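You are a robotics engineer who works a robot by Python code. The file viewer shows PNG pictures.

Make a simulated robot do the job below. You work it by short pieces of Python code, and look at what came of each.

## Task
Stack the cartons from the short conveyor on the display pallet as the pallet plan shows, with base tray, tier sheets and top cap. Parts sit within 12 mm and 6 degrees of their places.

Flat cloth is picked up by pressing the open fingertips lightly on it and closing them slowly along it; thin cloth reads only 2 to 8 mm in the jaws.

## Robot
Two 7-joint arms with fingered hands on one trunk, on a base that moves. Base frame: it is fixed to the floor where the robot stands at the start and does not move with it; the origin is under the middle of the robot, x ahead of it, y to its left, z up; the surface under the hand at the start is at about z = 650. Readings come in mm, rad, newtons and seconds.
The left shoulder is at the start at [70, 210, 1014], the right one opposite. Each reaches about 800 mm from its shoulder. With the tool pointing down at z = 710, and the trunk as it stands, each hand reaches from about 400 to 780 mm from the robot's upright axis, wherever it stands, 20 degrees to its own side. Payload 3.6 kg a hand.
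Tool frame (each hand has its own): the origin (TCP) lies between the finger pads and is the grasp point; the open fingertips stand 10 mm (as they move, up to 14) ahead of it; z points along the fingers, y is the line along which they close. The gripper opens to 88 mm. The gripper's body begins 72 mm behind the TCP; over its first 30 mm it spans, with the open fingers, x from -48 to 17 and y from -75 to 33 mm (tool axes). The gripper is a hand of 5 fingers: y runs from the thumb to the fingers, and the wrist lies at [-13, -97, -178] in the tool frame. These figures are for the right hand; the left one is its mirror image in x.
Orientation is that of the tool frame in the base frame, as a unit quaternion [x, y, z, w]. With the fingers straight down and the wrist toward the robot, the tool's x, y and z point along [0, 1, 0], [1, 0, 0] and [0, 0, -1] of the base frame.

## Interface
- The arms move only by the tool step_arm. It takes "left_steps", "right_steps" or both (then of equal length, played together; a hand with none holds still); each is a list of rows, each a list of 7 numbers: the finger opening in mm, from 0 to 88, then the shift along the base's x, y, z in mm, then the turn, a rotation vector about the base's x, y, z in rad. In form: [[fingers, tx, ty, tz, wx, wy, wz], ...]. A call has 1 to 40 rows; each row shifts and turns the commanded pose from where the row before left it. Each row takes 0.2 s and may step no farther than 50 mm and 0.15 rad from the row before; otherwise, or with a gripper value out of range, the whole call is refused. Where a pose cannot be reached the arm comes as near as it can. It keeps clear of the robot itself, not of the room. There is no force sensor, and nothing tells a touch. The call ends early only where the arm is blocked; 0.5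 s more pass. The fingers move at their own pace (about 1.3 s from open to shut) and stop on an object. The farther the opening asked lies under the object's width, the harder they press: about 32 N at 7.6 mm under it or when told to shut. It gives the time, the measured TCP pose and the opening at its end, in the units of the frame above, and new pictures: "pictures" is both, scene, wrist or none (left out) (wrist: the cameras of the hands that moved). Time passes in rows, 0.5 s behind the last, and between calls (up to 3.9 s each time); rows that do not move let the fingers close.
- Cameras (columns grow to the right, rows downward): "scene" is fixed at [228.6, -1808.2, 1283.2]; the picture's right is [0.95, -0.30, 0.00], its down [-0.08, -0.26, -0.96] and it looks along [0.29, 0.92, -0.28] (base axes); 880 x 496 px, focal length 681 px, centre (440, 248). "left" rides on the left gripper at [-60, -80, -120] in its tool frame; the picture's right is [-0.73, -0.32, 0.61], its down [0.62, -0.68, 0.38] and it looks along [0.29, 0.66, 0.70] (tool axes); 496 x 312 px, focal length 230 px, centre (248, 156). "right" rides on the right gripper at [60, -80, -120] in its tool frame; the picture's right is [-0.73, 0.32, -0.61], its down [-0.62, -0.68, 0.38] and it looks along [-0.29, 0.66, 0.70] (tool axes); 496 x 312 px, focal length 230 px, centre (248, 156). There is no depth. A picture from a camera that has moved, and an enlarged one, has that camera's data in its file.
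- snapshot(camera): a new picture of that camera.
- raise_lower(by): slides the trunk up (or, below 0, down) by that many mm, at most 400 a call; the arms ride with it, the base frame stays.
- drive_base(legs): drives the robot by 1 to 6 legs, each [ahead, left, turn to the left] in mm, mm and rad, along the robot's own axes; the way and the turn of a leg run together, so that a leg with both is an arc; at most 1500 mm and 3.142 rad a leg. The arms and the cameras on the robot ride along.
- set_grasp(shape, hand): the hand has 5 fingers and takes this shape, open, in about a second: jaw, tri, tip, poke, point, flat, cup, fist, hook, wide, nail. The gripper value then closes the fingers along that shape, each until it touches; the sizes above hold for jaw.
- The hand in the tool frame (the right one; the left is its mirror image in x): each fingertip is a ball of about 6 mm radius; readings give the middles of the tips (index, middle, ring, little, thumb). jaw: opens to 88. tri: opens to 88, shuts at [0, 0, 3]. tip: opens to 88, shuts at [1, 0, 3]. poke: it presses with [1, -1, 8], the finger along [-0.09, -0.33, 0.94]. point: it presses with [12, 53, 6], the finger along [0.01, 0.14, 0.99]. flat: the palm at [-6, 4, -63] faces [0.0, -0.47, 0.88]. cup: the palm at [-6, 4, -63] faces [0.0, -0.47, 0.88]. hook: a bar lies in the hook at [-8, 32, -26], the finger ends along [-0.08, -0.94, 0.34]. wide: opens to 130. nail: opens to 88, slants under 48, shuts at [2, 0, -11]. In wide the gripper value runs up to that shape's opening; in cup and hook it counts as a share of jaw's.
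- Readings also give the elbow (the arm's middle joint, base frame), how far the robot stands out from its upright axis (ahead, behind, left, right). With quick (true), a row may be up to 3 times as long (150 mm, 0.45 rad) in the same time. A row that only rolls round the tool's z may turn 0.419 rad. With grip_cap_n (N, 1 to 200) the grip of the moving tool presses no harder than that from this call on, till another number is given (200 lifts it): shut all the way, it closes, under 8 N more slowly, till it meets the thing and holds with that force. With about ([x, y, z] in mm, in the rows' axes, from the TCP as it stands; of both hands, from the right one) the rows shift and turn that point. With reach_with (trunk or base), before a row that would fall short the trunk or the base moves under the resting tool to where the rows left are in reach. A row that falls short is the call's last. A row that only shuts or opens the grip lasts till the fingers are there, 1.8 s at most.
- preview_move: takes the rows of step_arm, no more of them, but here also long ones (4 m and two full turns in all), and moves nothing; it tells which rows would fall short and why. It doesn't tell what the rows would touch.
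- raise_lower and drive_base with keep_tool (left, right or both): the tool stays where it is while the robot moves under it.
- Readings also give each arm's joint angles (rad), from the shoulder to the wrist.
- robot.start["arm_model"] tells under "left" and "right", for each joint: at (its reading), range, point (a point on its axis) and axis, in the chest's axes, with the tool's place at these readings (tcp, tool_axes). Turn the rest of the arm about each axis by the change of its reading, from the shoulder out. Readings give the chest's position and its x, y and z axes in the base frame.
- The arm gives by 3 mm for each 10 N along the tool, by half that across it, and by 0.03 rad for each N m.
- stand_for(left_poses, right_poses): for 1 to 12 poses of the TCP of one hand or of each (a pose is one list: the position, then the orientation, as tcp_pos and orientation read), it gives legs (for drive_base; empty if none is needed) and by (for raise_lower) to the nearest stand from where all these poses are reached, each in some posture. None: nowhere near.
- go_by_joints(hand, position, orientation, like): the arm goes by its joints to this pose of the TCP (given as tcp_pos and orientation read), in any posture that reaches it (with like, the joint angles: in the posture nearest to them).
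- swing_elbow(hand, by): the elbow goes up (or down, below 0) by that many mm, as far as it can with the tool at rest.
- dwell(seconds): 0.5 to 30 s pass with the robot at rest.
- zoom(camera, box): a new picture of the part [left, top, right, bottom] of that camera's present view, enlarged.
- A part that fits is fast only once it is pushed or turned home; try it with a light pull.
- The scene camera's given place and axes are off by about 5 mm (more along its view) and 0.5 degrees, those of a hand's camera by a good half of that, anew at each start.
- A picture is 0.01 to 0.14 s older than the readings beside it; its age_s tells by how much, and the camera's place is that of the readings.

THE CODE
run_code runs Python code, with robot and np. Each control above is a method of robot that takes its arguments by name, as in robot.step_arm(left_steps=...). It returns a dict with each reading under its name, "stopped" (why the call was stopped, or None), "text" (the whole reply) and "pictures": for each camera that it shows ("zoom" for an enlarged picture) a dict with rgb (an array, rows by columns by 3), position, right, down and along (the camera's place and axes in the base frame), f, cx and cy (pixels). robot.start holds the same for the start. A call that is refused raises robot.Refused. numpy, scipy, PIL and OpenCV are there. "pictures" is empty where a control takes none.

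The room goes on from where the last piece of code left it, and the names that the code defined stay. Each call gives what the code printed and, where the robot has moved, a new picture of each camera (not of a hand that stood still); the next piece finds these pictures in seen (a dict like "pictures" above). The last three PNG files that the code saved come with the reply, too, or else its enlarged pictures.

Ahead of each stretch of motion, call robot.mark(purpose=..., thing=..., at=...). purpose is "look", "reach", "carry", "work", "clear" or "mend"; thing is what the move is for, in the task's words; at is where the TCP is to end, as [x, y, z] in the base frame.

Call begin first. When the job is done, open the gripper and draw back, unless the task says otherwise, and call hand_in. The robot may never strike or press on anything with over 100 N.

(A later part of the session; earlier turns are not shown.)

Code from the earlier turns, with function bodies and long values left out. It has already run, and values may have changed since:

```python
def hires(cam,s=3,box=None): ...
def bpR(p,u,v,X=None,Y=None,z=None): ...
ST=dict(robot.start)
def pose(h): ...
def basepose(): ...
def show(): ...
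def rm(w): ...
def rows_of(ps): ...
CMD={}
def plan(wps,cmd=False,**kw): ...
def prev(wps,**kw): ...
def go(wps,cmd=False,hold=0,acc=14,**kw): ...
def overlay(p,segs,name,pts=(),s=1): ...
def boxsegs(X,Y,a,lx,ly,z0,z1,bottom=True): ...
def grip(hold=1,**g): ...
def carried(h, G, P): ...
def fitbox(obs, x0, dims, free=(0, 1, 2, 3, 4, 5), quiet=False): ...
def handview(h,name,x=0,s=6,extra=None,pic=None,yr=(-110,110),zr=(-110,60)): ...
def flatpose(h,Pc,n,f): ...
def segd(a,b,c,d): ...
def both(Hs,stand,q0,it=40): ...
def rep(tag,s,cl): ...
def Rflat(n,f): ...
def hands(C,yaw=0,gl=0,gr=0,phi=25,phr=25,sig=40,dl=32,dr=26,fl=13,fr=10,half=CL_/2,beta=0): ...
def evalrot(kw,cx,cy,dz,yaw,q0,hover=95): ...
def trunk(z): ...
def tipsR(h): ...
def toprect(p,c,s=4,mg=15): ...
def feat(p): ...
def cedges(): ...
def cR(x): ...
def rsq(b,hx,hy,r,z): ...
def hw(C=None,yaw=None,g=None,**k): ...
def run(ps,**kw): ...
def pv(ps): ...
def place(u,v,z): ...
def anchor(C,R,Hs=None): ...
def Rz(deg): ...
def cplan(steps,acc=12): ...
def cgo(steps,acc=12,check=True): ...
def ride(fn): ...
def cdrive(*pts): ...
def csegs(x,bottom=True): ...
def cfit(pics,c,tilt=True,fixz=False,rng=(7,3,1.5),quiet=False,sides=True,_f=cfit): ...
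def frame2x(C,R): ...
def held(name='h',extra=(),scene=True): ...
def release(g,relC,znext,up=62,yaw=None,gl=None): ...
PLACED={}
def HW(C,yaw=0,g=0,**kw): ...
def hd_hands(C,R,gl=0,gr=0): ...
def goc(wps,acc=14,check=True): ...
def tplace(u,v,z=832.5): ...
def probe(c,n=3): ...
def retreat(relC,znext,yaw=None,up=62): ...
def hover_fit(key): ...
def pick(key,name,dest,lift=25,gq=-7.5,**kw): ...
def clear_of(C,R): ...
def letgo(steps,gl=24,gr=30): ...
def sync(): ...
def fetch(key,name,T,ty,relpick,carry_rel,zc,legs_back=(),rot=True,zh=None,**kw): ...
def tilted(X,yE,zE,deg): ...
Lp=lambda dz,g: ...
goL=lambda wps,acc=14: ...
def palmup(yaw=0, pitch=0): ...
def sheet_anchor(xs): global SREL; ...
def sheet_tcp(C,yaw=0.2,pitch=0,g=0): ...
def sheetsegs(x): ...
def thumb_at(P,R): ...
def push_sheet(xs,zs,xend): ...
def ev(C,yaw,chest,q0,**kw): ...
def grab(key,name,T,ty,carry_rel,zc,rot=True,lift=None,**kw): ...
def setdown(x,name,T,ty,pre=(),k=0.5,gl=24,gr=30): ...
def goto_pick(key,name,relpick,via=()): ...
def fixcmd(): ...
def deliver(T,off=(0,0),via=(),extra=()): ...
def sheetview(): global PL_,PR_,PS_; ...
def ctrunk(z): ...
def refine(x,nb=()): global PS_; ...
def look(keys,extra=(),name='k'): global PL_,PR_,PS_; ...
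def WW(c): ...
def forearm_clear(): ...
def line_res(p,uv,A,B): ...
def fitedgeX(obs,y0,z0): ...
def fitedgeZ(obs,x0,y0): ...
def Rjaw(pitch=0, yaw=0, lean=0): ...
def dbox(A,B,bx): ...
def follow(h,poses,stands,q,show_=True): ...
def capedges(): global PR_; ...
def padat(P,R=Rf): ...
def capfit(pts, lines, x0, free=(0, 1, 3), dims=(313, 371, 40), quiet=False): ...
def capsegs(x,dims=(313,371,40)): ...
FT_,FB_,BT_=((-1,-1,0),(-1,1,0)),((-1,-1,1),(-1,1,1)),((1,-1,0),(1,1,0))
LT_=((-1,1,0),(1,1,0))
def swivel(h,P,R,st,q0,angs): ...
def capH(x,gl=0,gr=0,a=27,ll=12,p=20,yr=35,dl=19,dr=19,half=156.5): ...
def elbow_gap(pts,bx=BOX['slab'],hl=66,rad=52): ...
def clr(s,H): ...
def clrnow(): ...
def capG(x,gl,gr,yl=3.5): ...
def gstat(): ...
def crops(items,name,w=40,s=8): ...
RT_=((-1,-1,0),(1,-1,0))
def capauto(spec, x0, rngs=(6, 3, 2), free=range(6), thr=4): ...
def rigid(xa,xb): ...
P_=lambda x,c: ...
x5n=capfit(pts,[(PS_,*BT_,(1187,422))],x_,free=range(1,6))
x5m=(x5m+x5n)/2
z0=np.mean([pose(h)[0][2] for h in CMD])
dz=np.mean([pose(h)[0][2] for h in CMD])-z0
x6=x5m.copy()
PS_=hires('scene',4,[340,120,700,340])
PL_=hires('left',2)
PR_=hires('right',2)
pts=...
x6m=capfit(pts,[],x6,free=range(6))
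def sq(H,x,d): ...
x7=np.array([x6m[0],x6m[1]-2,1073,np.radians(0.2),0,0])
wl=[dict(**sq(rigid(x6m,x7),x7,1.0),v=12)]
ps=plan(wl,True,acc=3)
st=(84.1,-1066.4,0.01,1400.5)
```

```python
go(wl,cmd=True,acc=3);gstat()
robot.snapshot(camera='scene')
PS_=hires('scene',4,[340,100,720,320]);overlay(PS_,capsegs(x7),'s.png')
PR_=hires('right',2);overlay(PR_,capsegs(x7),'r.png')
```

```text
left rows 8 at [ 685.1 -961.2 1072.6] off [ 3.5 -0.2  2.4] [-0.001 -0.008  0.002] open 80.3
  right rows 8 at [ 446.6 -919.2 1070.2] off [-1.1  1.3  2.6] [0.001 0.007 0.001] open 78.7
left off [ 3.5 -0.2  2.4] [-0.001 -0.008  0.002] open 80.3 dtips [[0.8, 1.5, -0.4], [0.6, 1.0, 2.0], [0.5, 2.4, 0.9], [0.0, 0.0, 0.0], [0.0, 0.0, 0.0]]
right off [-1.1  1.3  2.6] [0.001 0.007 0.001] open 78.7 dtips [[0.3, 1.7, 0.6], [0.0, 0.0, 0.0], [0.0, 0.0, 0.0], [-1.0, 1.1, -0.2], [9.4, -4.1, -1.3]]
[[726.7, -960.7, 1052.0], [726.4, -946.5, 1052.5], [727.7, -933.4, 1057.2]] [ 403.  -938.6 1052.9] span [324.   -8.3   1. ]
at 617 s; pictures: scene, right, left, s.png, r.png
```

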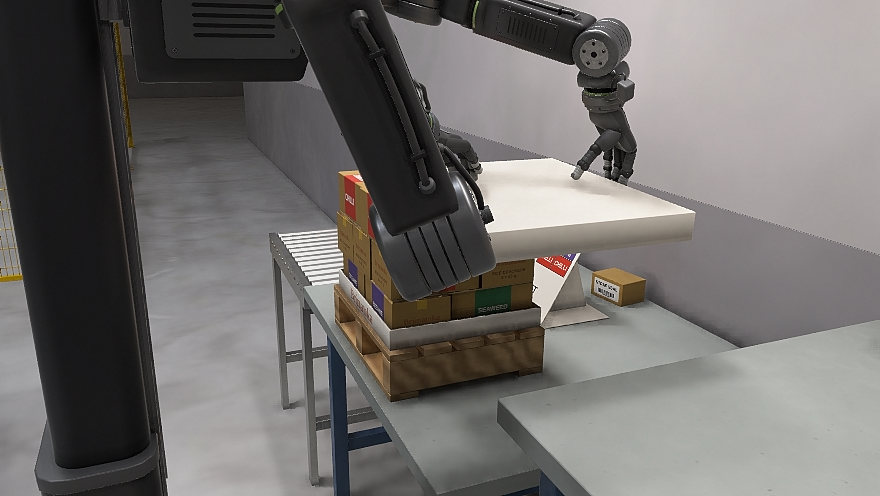

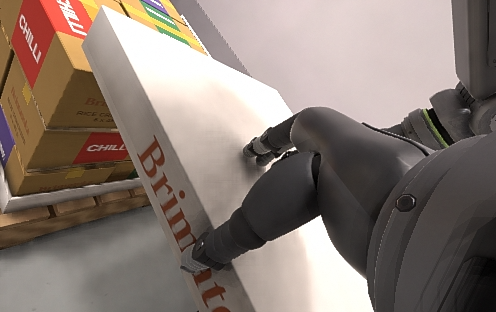

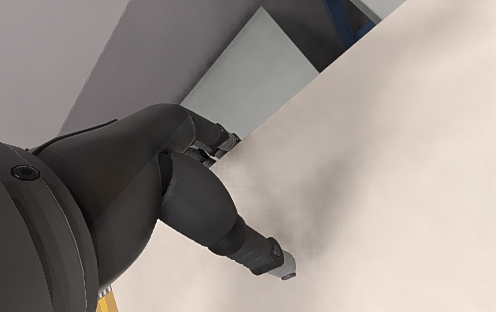

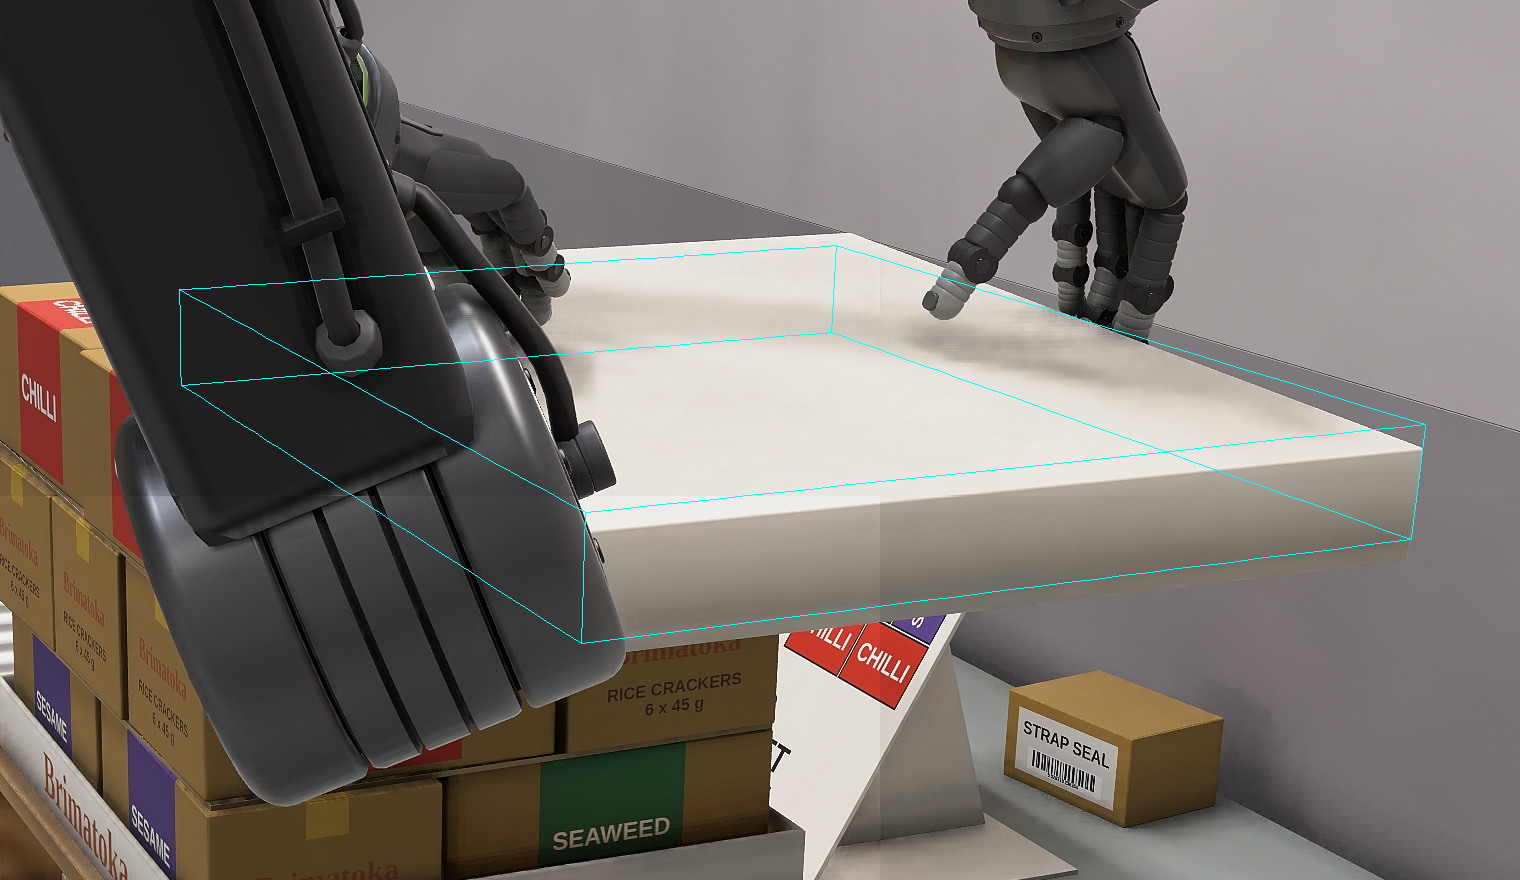

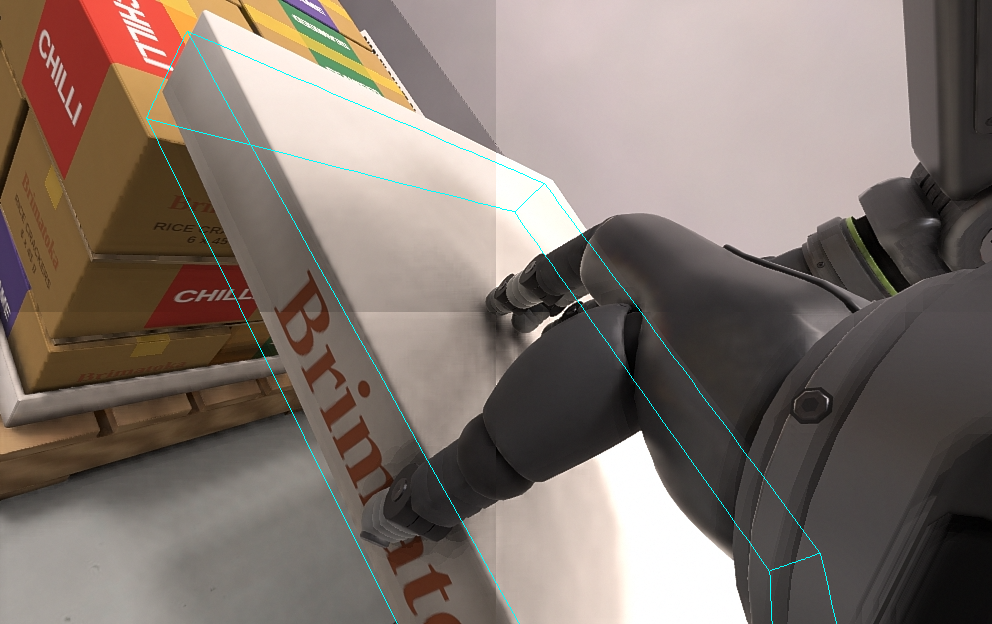

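```python
crops([(PS_,(1422,450)),(PS_,(1407,561)),(PS_,(851,233)),(PS_,(600,531)),(PR_,(205,20)),(PR_,(163,93)),(PR_,(556,176)),(PS_,(640,661))],'c.png')
pts=[(PS_,(1,-1,0),(1422,450)),(PS_,(1,-1,1),(1407,561)),(PS_,(1,1,0),(851,233)),(PR_,(-1,1,0),(205,10)),(PR_,(-1,1,1),(163,93)),(PR_,(1,1,0),(556,176))]
x7m=capfit(pts,[(PS_,*RT_,(600,531)),(PS_,*LT_,(570,249))],x7,free=range(6))
```

```text
cap [ 563.7 -946.  1073. ] [-0.79  2.47 -0.07] res [-0.5 -0.8 -1.4  0.  -1.2 -2.4  1.2  0.1  0.4  1.1 -2.1  2.9  0.5 -1.8]
at 617 s; pictures: c.png
```

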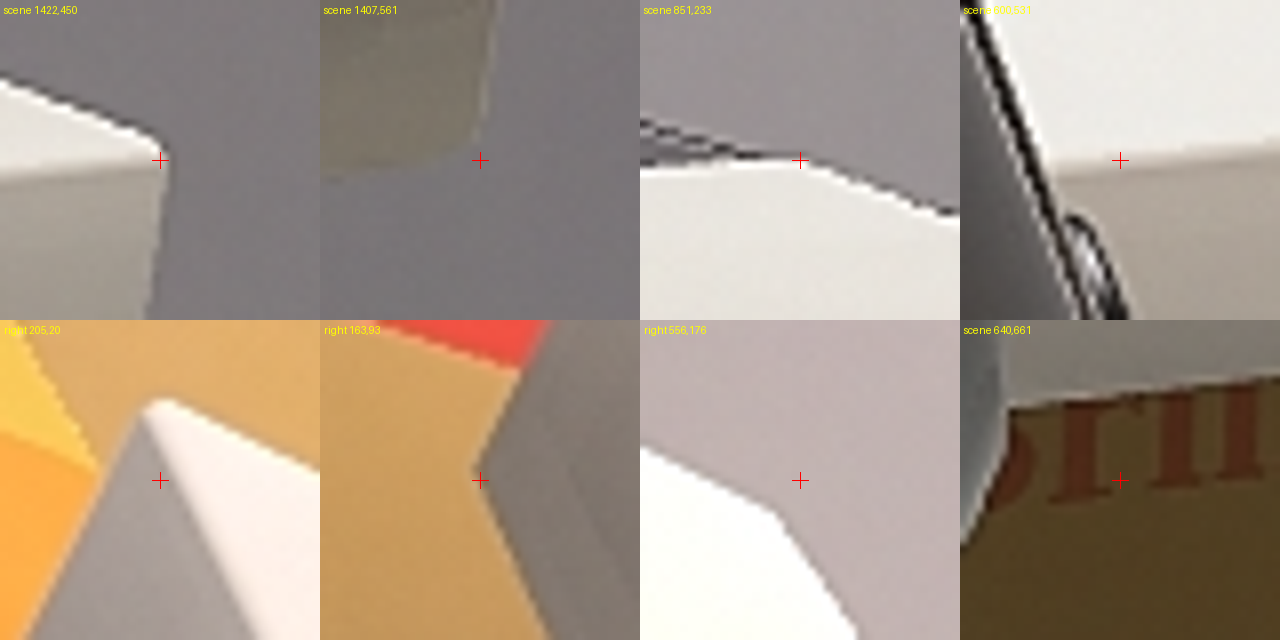

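```python
b,a=basepose();cdrive((b[0]+0.5,b[1]+377,a));fixcmd();gstat();show()
x8=x7m.copy();x8[1]+=377
robot.snapshot(camera='scene')
PS_=hires('scene',5,[310,100,580,280]);overlay(PS_,capsegs(x8),'s.png')
PR_=hires('right',2);overlay(PR_,capsegs(x8),'r.png');PL_=hires('left',2);overlay(PL_,capsegs(x8),'l.png')
```

```text
base [  87.7 -683.6] 0.006 None took 3.6 s
  cmd shift [-2.7 -1.3  0. ]
left off [3.5 0.9 2.2] [-0.002 -0.011  0.004] open 78.0 dtips [[0.8, 1.5, -0.4], [0.0, -1.0, 0.9], [-0.4, 0.3, -0.2], [0.0, 0.0, 0.0], [0.0, 0.0, 0.0]]
right off [-3.5 -0.9  1.7] [0.003 0.006 0.004] open 77.5 dtips [[0.3, 1.7, 0.6], [0.0, 0.0, 0.0], [0.0, 0.0, 0.0], [-1.0, 1.1, -0.2], [3.2, -6.5, -2.1]]
[[728.1, -580.5, 1052.0], [726.4, -567.3, 1054.0], [727.6, -554.5, 1058.8]] [ 403.4 -567.1 1052. ] span [324.   -0.3   2.9]
t 620.0 base [  87.7 -683.6] 0.006 chest z 1401.8 stopped None
  left [ 686.4 -581.  1072.4] y [ 0.924  0.1   -0.368] z [-0.378  0.103 -0.92 ] open 78.0 elb [ 451. -406. 1356.] q [ 1.44  0.31 -1.78  1.15  1.25 -1.24  0.98]
  right [ 445.5 -541.3 1069.3] y [0.776 0.539 0.329] z [ 0.278  0.176 -0.944] open 77.5 elb [ 275. -910. 1115.] q [ 0.36  0.13 -1.27  2.03 -0.29 -1.28  0.78]
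at 620 s; pictures: scene, right, left, s.png, r.png, l.png
```

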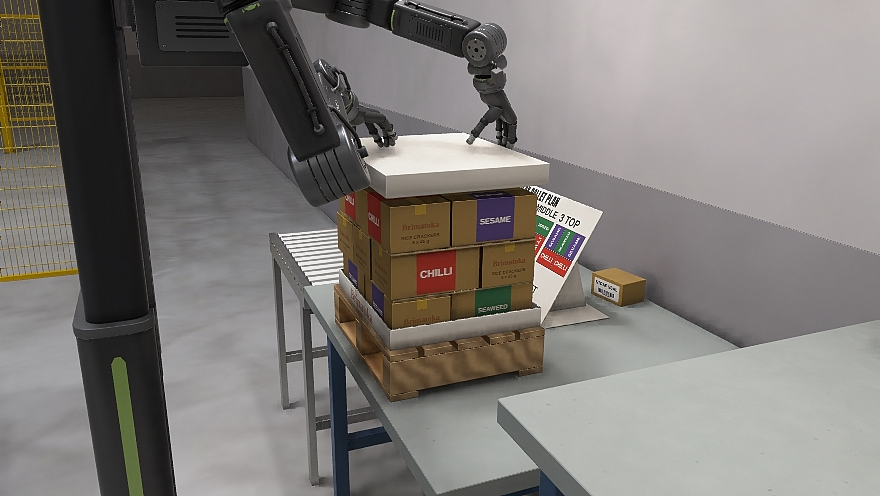

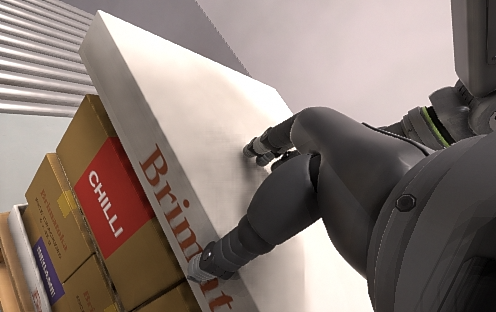

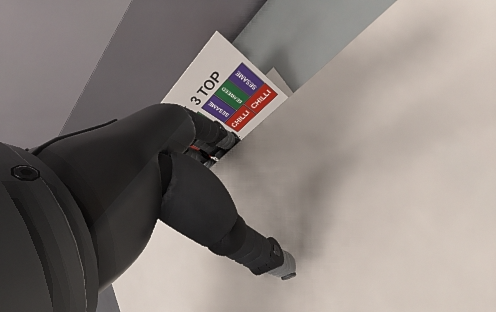

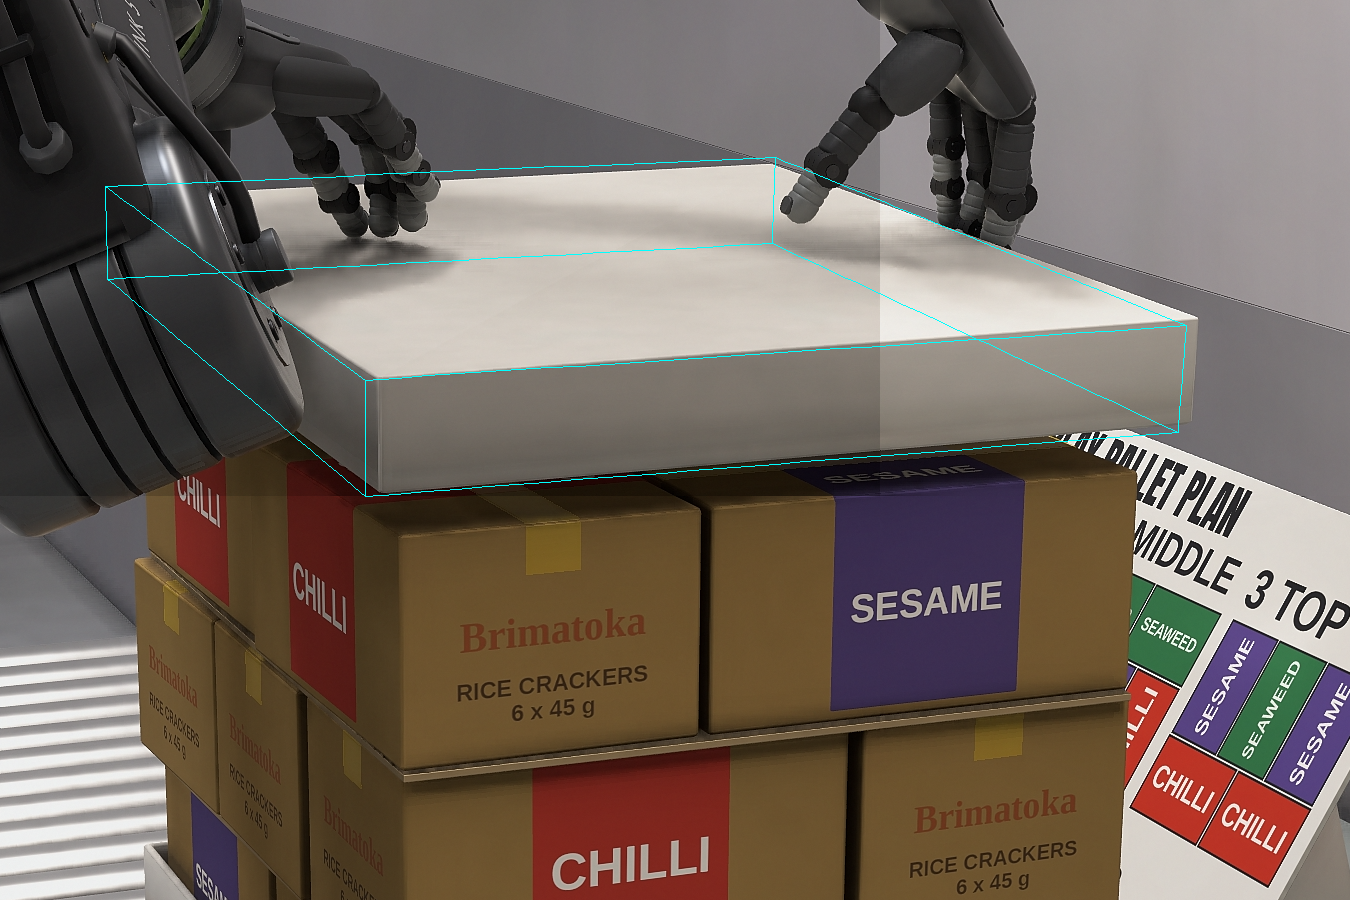

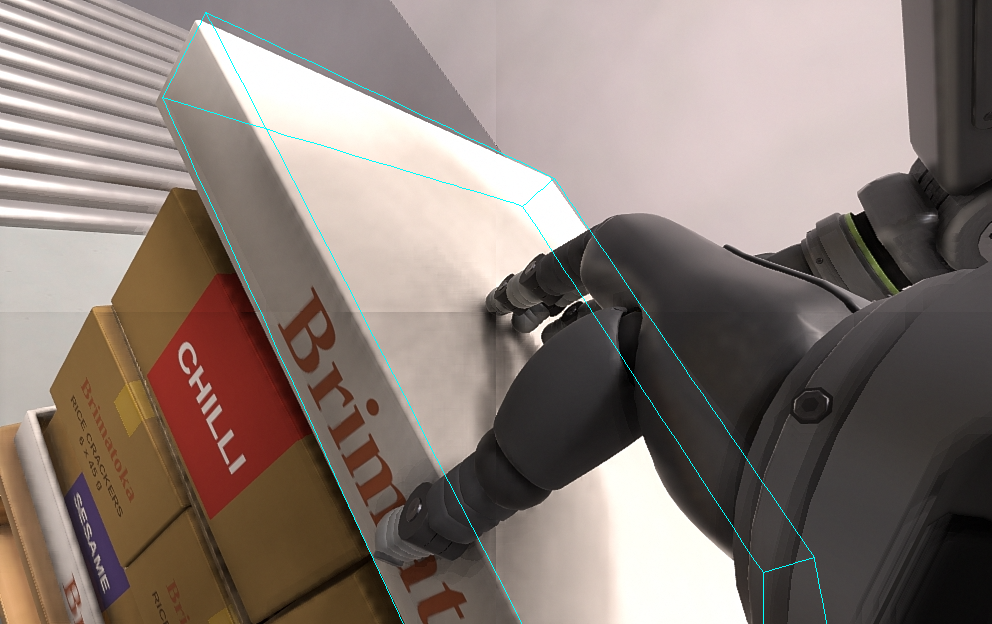

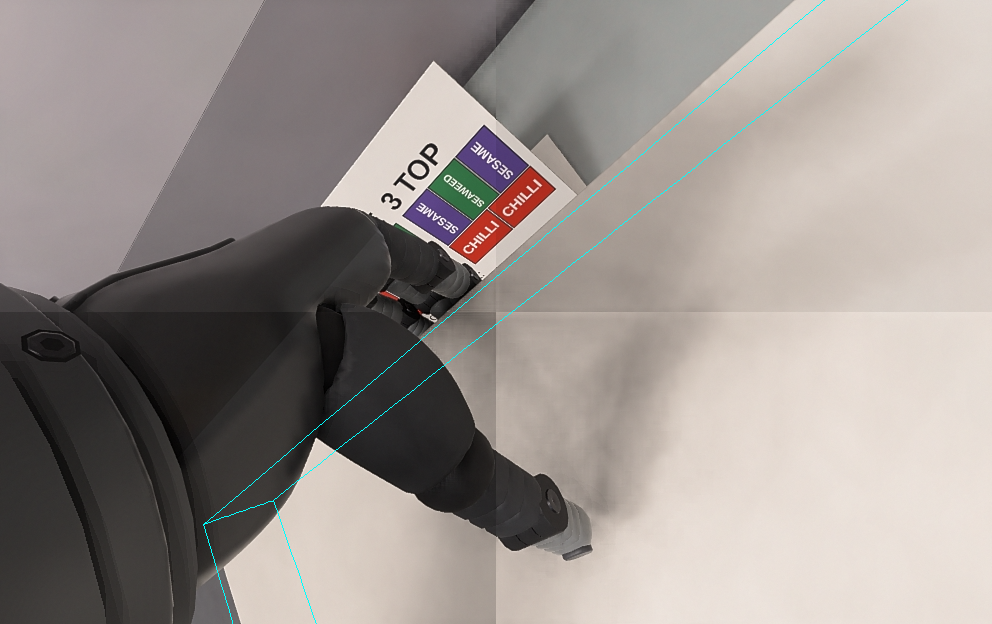

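```python
crops([(PS_,(379,379)),(PS_,(379,493)),(PS_,(1198,317)),(PS_,(1191,421)),(PS_,(771,163)),(PR_,(197,20)),(PR_,(156,101)),(PR_,(549,180)),(PS_,(401,535)),(PS_,(1136,472)),(PR_,(172,187)),(PL_,(790,20))],'c.png')
from itertools import product
sg=[]
for k in['3PL','3G','3PR','3RL','3RR']: sg+=csegs(np.r_[PLACED[k],0,0][:6] if len(PLACED[k])<6 else PLACED[k],False)
overlay(PS_,sg,'s.png');overlay(PR_,sg,'r.png')
```

```text
at 620 s; pictures: c.png, s.png, r.png
```

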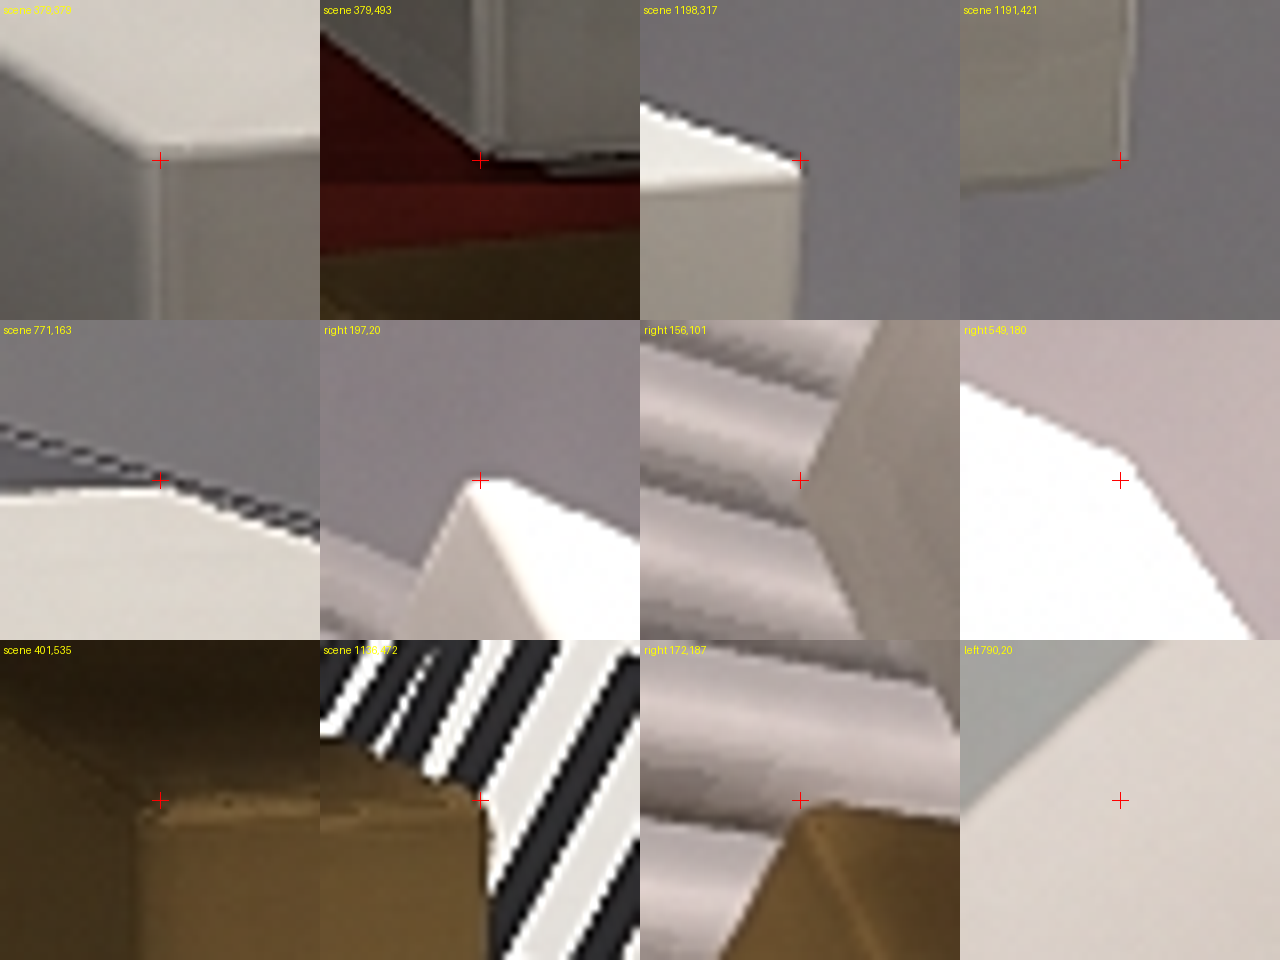

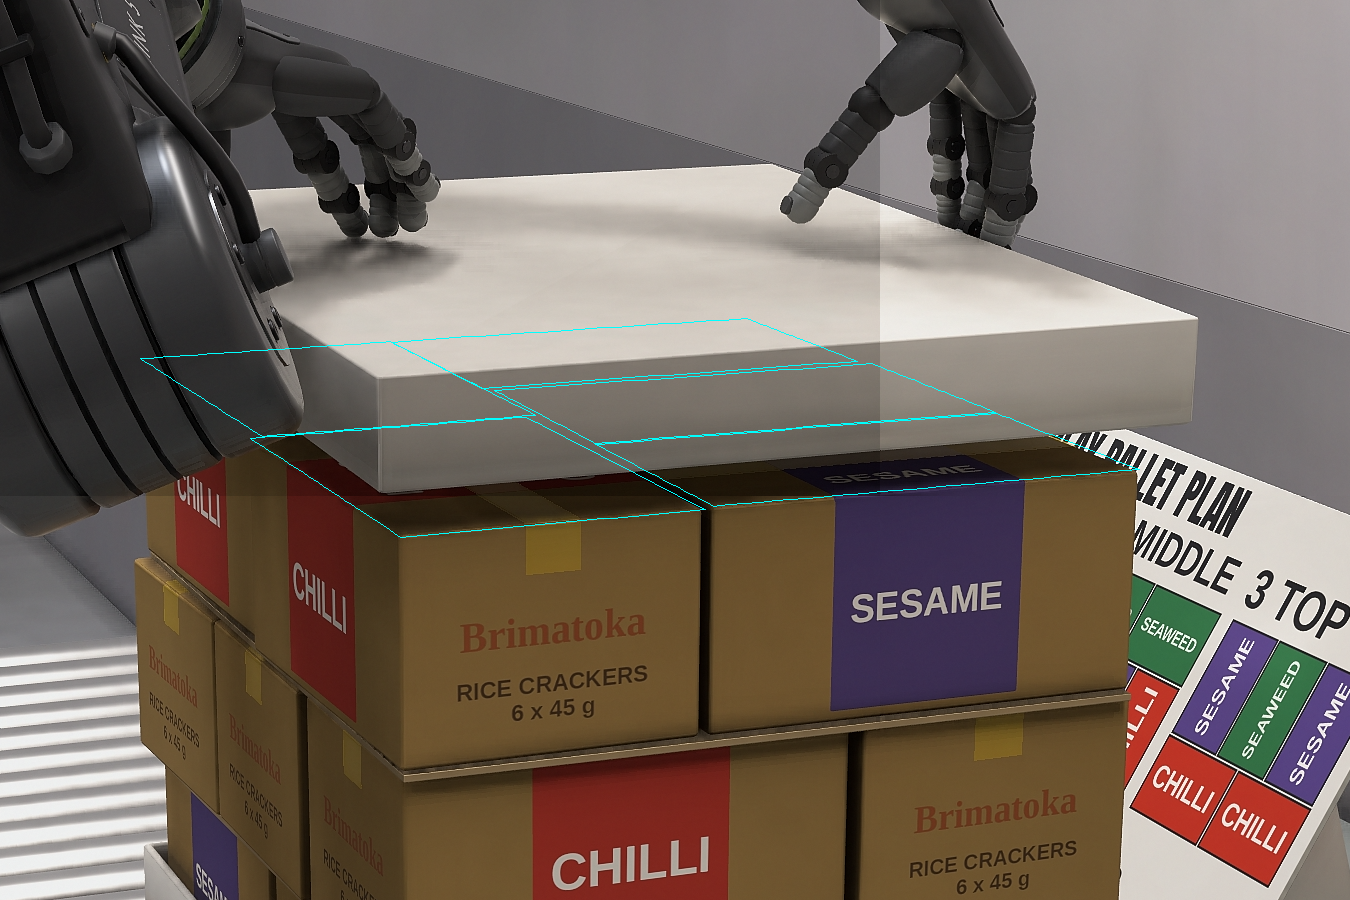

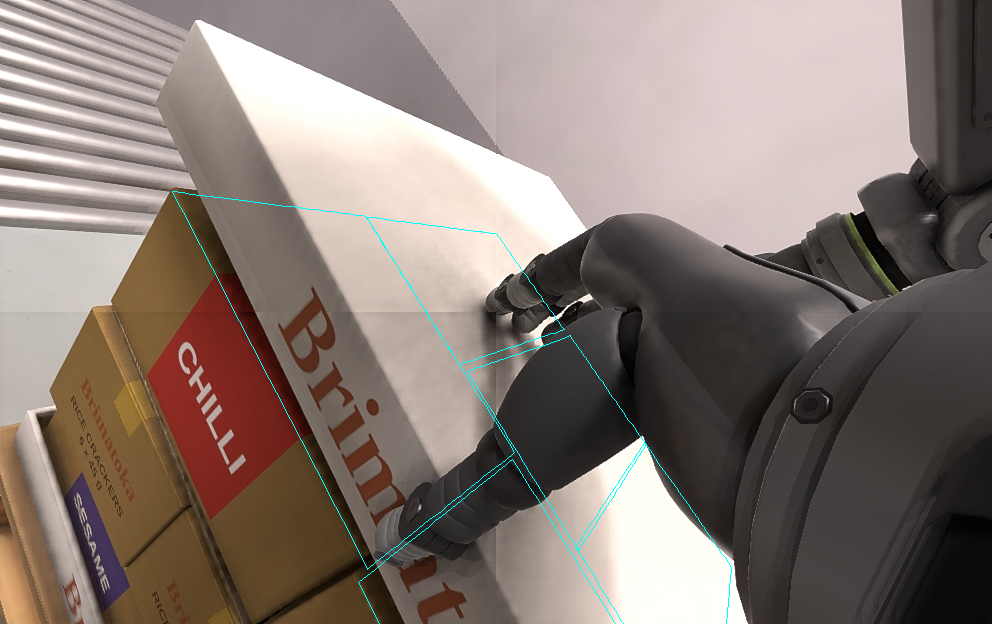

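```python
pts=[(PS_,(-1,-1,0),(378.5,378)),(PS_,(-1,-1,1),(379.5,493.5)),(PS_,(1,-1,0),(1198.7,318)),(PS_,(1,-1,1),(1192,422.5)),(PS_,(1,1,0),(771.5,163.3)),(PR_,(-1,1,0),(196.5,18.5)),(PR_,(-1,1,1),(155.7,103)),(PR_,(1,1,0),(550,177))]
x8m=capfit(pts,[(PL_,*BT_,(780,14)),(PL_,*BT_,(585,187))],x8,free=range(6))
for d in[(313,371,40),(316,371,40),(315,374,40),(316,376,40)]:
    print(d,end=' ');capfit(pts,[(PL_,*BT_,(780,14)),(PL_,*BT_,(585,187))],x8,free=range(6),dims=d)
CT=np.array([a for a,b in sg]+[b for a,b in sg]);CT=np.unique(CT.round(1),axis=0)
def capclear(x,inner=(305,363)):
    L=(CT-[*x[:2],0])@rm([0,0,x[3]]);dz=x[2]-0
    sh=cR(x)@[0,0,-40.]
    L=(CT-[x[0]+sh[0],x[1]+sh[1],0])@rm([0,0,x[3]])
    print('clear near %.1f far %.1f right %.1f left %.1f'%(L[:,0].min()+inner[0]/2,inner[0]/2-L[:,0].max(),L[:,1].min()+inner[1]/2,inner[1]/2-L[:,1].max()))
print(CT);capclear(x8m)
print('stack corners seen',bpR(PS_,399,537,z=1008.7).round(1),bpR(PS_,1137,472,z=1008.7).round(1),bpR(PR_,172.5,187.3,z=1008.7).round(1))
```

```text
cap [ 565.5 -567.4 1072.7] [ 0.22  1.79 -0.19] res [ 0.9 -0.7  0.9 -0.2 -2.1 -0.2 -2.4  0.6 -1.2 -0.9  1.5  0.6  0.9  1.5 -0.1 -0.4 -0.3 -0.7]
(313, 371, 40) cap [ 565.5 -567.4 1072.7] [ 0.22  1.79 -0.19] res [ 0.9 -0.7  0.9 -0.2 -2.1 -0.2 -2.4  0.6 -1.2 -0.9  1.5  0.6  0.9  1.5 -0.1 -0.4 -0.3 -0.7]
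(316, 371, 40) cap [ 565.8 -567.5 1072.5] [ 0.24  1.83 -0.09] res [-0.1 -0.6 -0.2 -0.1 -0.5  0.3 -0.9  1.   0.4 -0.6  0.  -0.3 -0.8  0.9  0.4  0.2  1.2  0.8]
(315, 374, 40) cap [ 565.7 -567.9 1072.5] [ 0.02  1.66 -0.22] res [-0.  -0.5 -0.   0.  -0.3 -0.1 -0.5  0.8  0.2 -0.5  0.1 -0.2 -0.3  0.7 -0.1 -0.   0.4  0.2]
(316, 376, 40) cap [ 565.8 -568.2 1072.4] [-0.12  1.56 -0.25] res [-0.5 -0.4 -0.5  0.2  0.8 -0.1  0.6  0.8  1.  -0.3 -0.6 -0.6 -0.9  0.3 -0.1  0.1  0.8  0.6]
[[ 416.4 -572.1 1008.7]
 [ 418.6 -745.6 1008.7]
 [ 418.7 -396.9 1008.7]
 [ 421.6 -570.4 1008.7]
 [ 530.1 -570.6 1008.7]
 [ 532.3 -744.1 1008.7]
 [ 532.4 -395.  1008.7]
 [ 532.6 -395.7 1008.7]
 [ 534.  -509.3 1008.7]
 [ 535.3 -568.5 1008.7]
 [ 537.2 -626.5 1008.7]
 [ 537.4 -740.2 1008.7]
 [ 537.4 -515.  1008.7]
 [ 537.7 -628.7 1008.7]
 [ 706.1 -393.5 1008.7]
 [ 707.5 -507.2 1008.7]
 [ 710.7 -626.3 1008.7]
 [ 710.9 -740.  1008.7]
 [ 710.9 -514.6 1008.7]
 [ 711.2 -628.3 1008.7]]
clear near 3.2 far 7.0 right 2.6 left 9.4
stack corners seen [ 418.2 -744.5 1008.7] [ 708.3 -742.6 1008.7] [ 419.5 -393.9 1008.7]
at 620 s; pictures: none, as the robot has not moved
```

```python
x8m=np.array([565.7,-567.8,1072.5,np.radians(0.1),np.radians(1.7),np.radians(-0.2)])
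xa=np.array([566.3,-569.2,1058,np.radians(0.25),0,np.radians(2.5)]);xb=np.array([566.3,-569.2,1047,np.radians(0.25),0,np.radians(2.5)]);xd=np.array([564.3,-569.2,1036,np.radians(0.25),0,np.radians(1.2)])
wl=[dict(**rigid(x8m,xa),v=7,r=5),dict(**rigid(x8m,xb),v=4,r=4),dict(**rigid(x8m,xd),v=4)]
ps=plan(wl,True,acc=2);print(len(ps))
if pv(ps):
    go(wl,cmd=True,acc=2);gstat()
    robot.snapshot(camera='scene')
    PS_=hires('scene',5,[310,100,580,280]);overlay(PS_,capsegs(xd,(315,374,40)),'s.png')
    PR_=hires('right',2);overlay(PR_,capsegs(xd,(315,374,40)),'r.png')
```

```text
11
  left rows 10 at [ 685.3 -581.7 1035.3] off [3.9 1.3 4. ] [ 0.001 -0.008  0.004] open 78.9
  right rows 10 at [ 443.2 -542.  1034.7] off [-4.3  0.3  1.5] [0.005 0.011 0.003] open 77.5
left off [3.9 1.3 4. ] [ 0.001 -0.008  0.004] open 78.9 dtips [[-0.5, 0.3, 1.1], [0.2, -1.4, 0.3], [-0.1, -0.1, -0.3], [0.0, 0.0, 0.0], [0.0, 0.0, 0.0]]
right off [-4.3  0.3  1.5] [0.005 0.011 0.003] open 77.5 dtips [[0.3, 1.7, 0.6], [0.0, 0.0, 0.0], [0.0, 0.0, 0.0], [-1.0, 1.1, -0.2], [3.2, -6.5, -2.1]]
[[724.8, -583.0, 1012.7], [724.6, -568.3, 1016.2], [725.7, -555.2, 1020.1]] [ 400.6 -568.4 1019.3] span [324.5  -0.4  -3. ]
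at 623 s; pictures: scene, right, left, s.png, r.png
```

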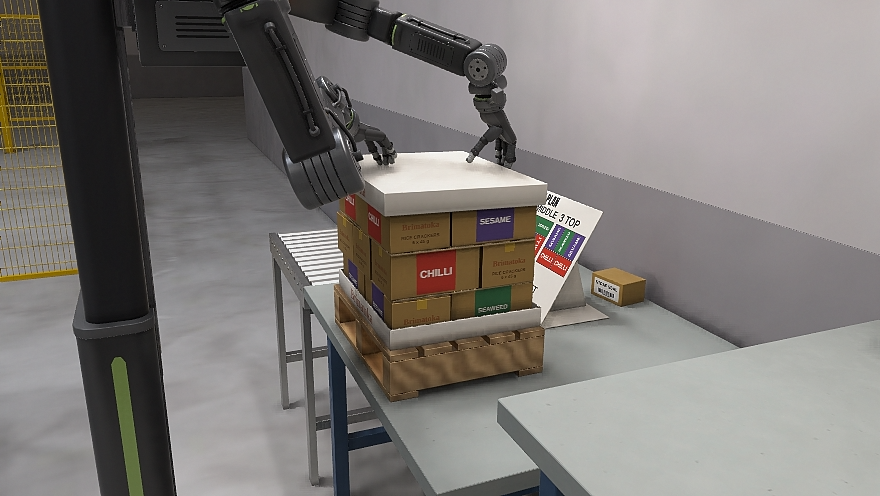

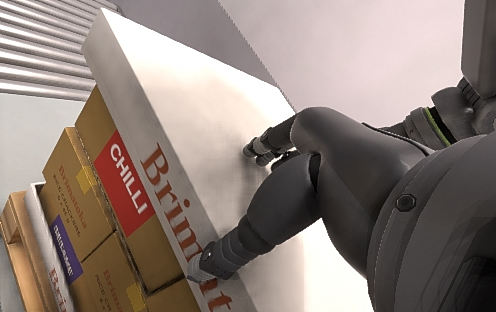

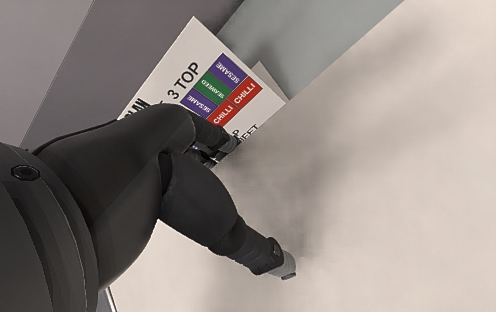

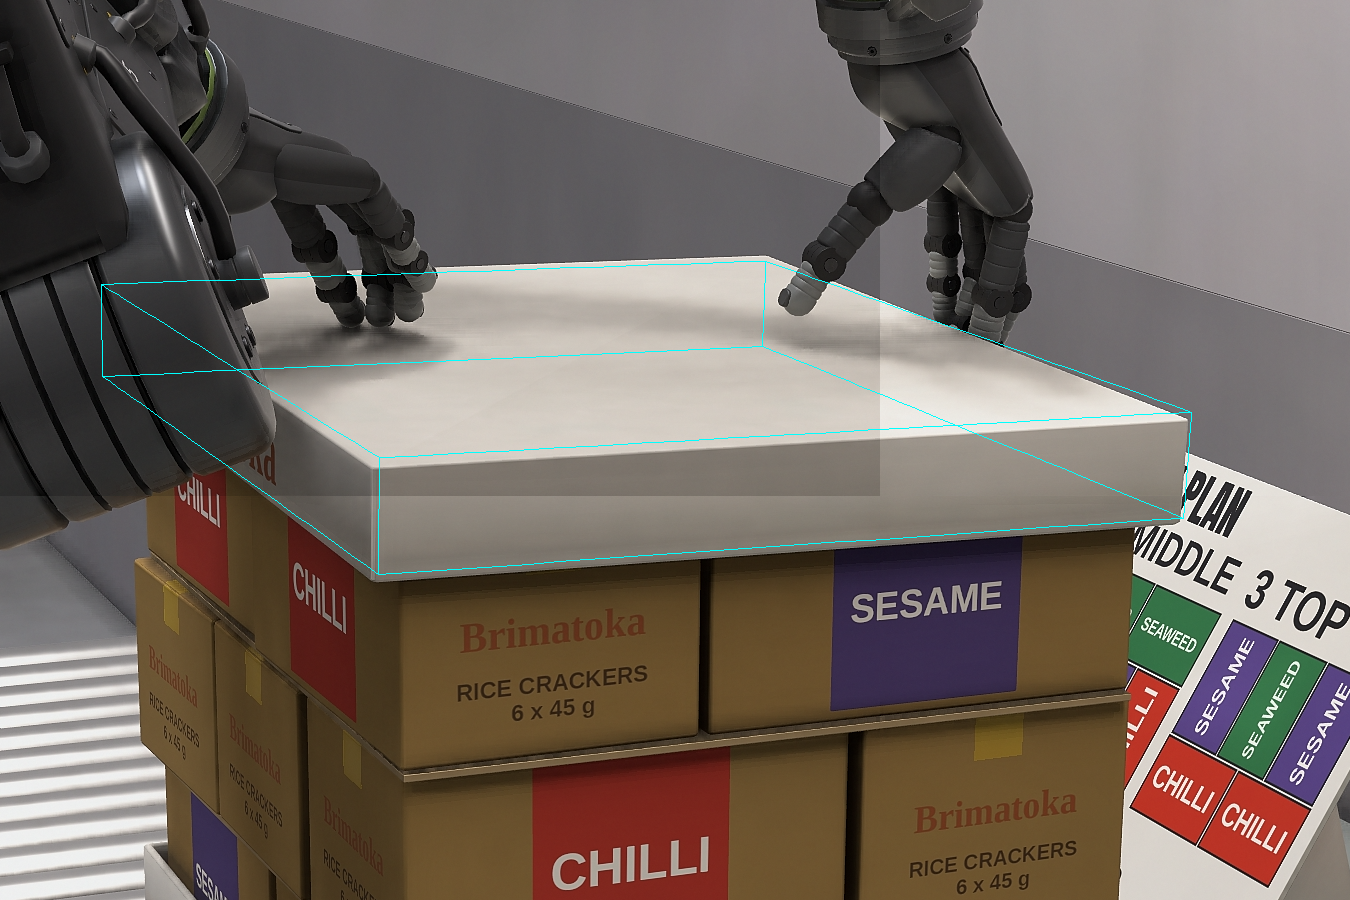

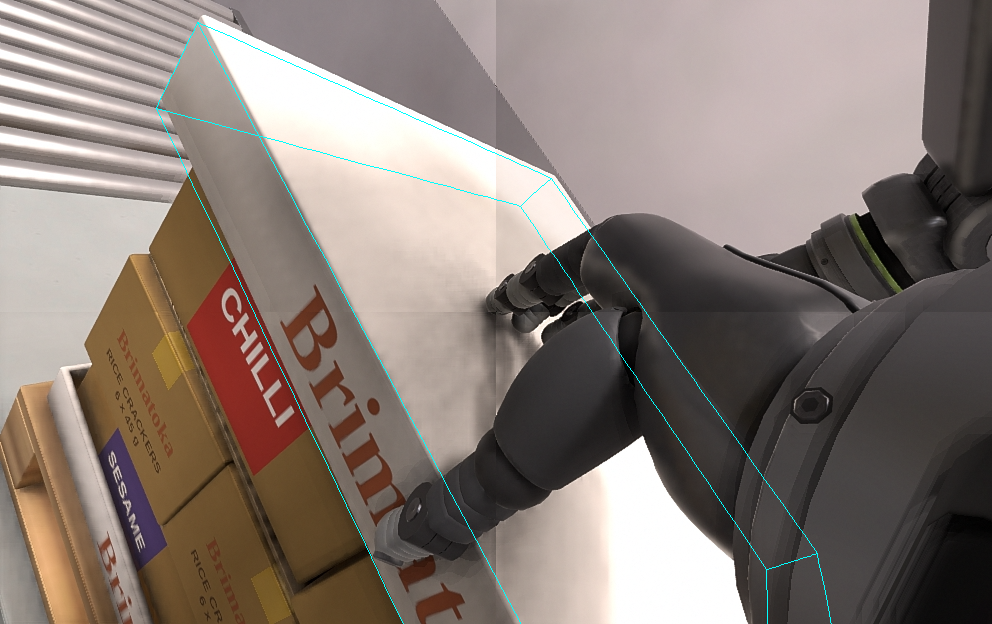

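```python
DM=(315,374,40)
crops([(PS_,(373,467)),(PS_,(374,582)),(PS_,(1187,420)),(PS_,(1181,524)),(PS_,(767,255)),(PR_,(203,20)),(PR_,(162,101)),(PR_,(552,174))],'c.png')
pts=[(PS_,(-1,-1,0),(373,467)),(PS_,(-1,-1,1),(374,582)),(PS_,(1,-1,0),(1187.5,420)),(PS_,(1,-1,1),(1181,524)),(PS_,(1,1,0),(767,255)),(PR_,(-1,1,0),(203,14)),(PR_,(-1,1,1),(162,101)),(PR_,(1,1,0),(552,174))]
x9=capfit(pts,[],xd,free=range(6),dims=DM);capclear(x9,(307,366))
print([round(float(P_(x9,c)[2]),1) for c in[(-1,-1,1),(-1,1,1),(1,1,1),(1,-1,1)]])
```

```text
cap [ 566.  -564.6 1034.8] [-0.13  0.76  0.95] res [ 0.9  0.2  0.4  0.4  0.  -0.6 -0.6 -0.1  1.   0.4 -0.5  0.2 -0.7 -1.1  0.6  0.7]
clear near 4.6 far 7.5 right 1.1 left 12.1
[995.0, 999.9, 994.7, 989.8]
at 623 s; pictures: c.png
```

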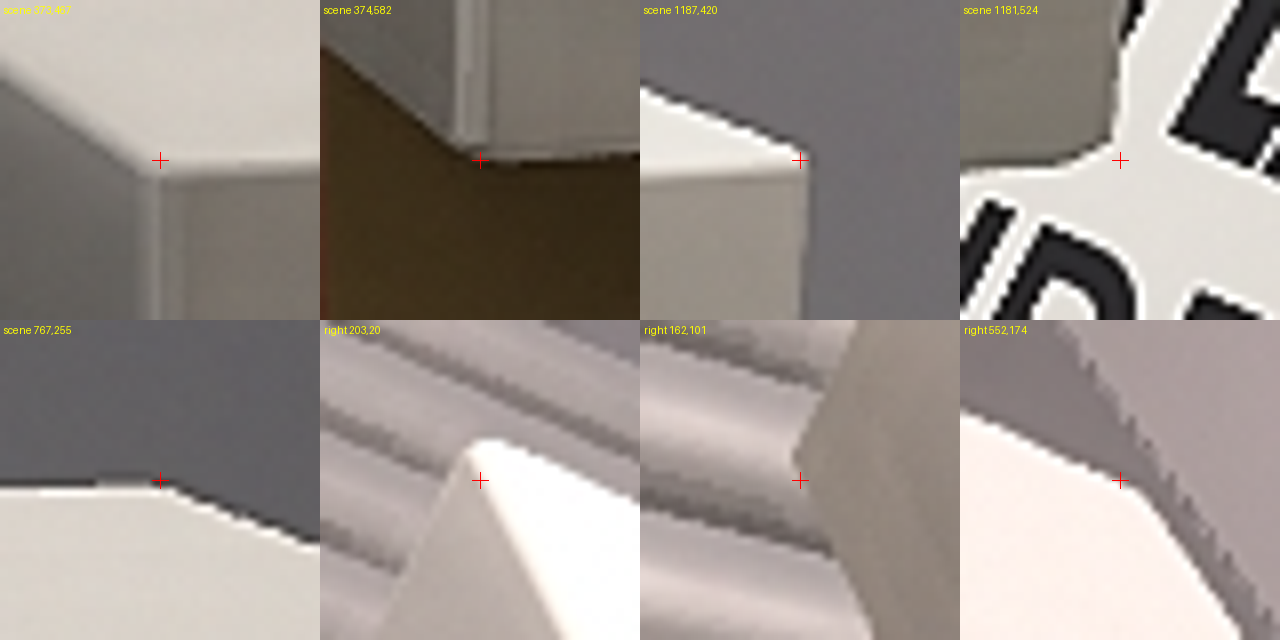

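```python
x9=np.array([565.2,-566,1035.3,np.radians(0.0),np.radians(0.8),np.radians(1.0)]);xf=np.array([565,-568,1012.3,np.radians(0.2),0,0])
wl=[dict(**rigid(x9,xf),v=5)]
if pv(plan(wl,True,acc=2)):
    go(wl,cmd=True,acc=2);gstat()
    robot.snapshot(camera='scene')
    PS_=hires('scene',5,[310,100,580,280]);overlay(PS_,capsegs(xf,DM),'s.png')
    PR_=hires('right',2);overlay(PR_,capsegs(xf,DM),'r.png')
```

```text
left rows 6 at [ 684.6 -582.9 1014.7] off [3.3 1.8 4.2] [ 0.005 -0.01   0.006] open 77.9
  right rows 6 at [ 444.8 -545.4 1008.5] off [-2.5 -0.6  0.7] [-0.     0.009  0.004] open 77.5
left off [3.3 1.8 4.2] [ 0.005 -0.01   0.006] open 77.9 dtips [[0.2, 4.0, -1.2], [-0.6, 1.5, 1.5], [-0.1, 3.2, -0.4], [0.0, 0.0, 0.0], [0.0, 0.0, 0.0]]
right off [-2.5 -0.6  0.7] [-0.     0.009  0.004] open 77.5 dtips [[0.3, 1.7, 0.6], [0.0, 0.0, 0.0], [0.0, 0.0, 0.0], [-1.0, 1.1, -0.2], [2.1, -6.0, -2.9]]
[[728.8, -583.3, 993.7], [726.5, -569.8, 994.0], [728.3, -556.0, 998.9]] [ 403.4 -572.9  993.8] span [324.4   3.2   1.8]
at 624 s; pictures: scene, right, left, s.png, r.png
```

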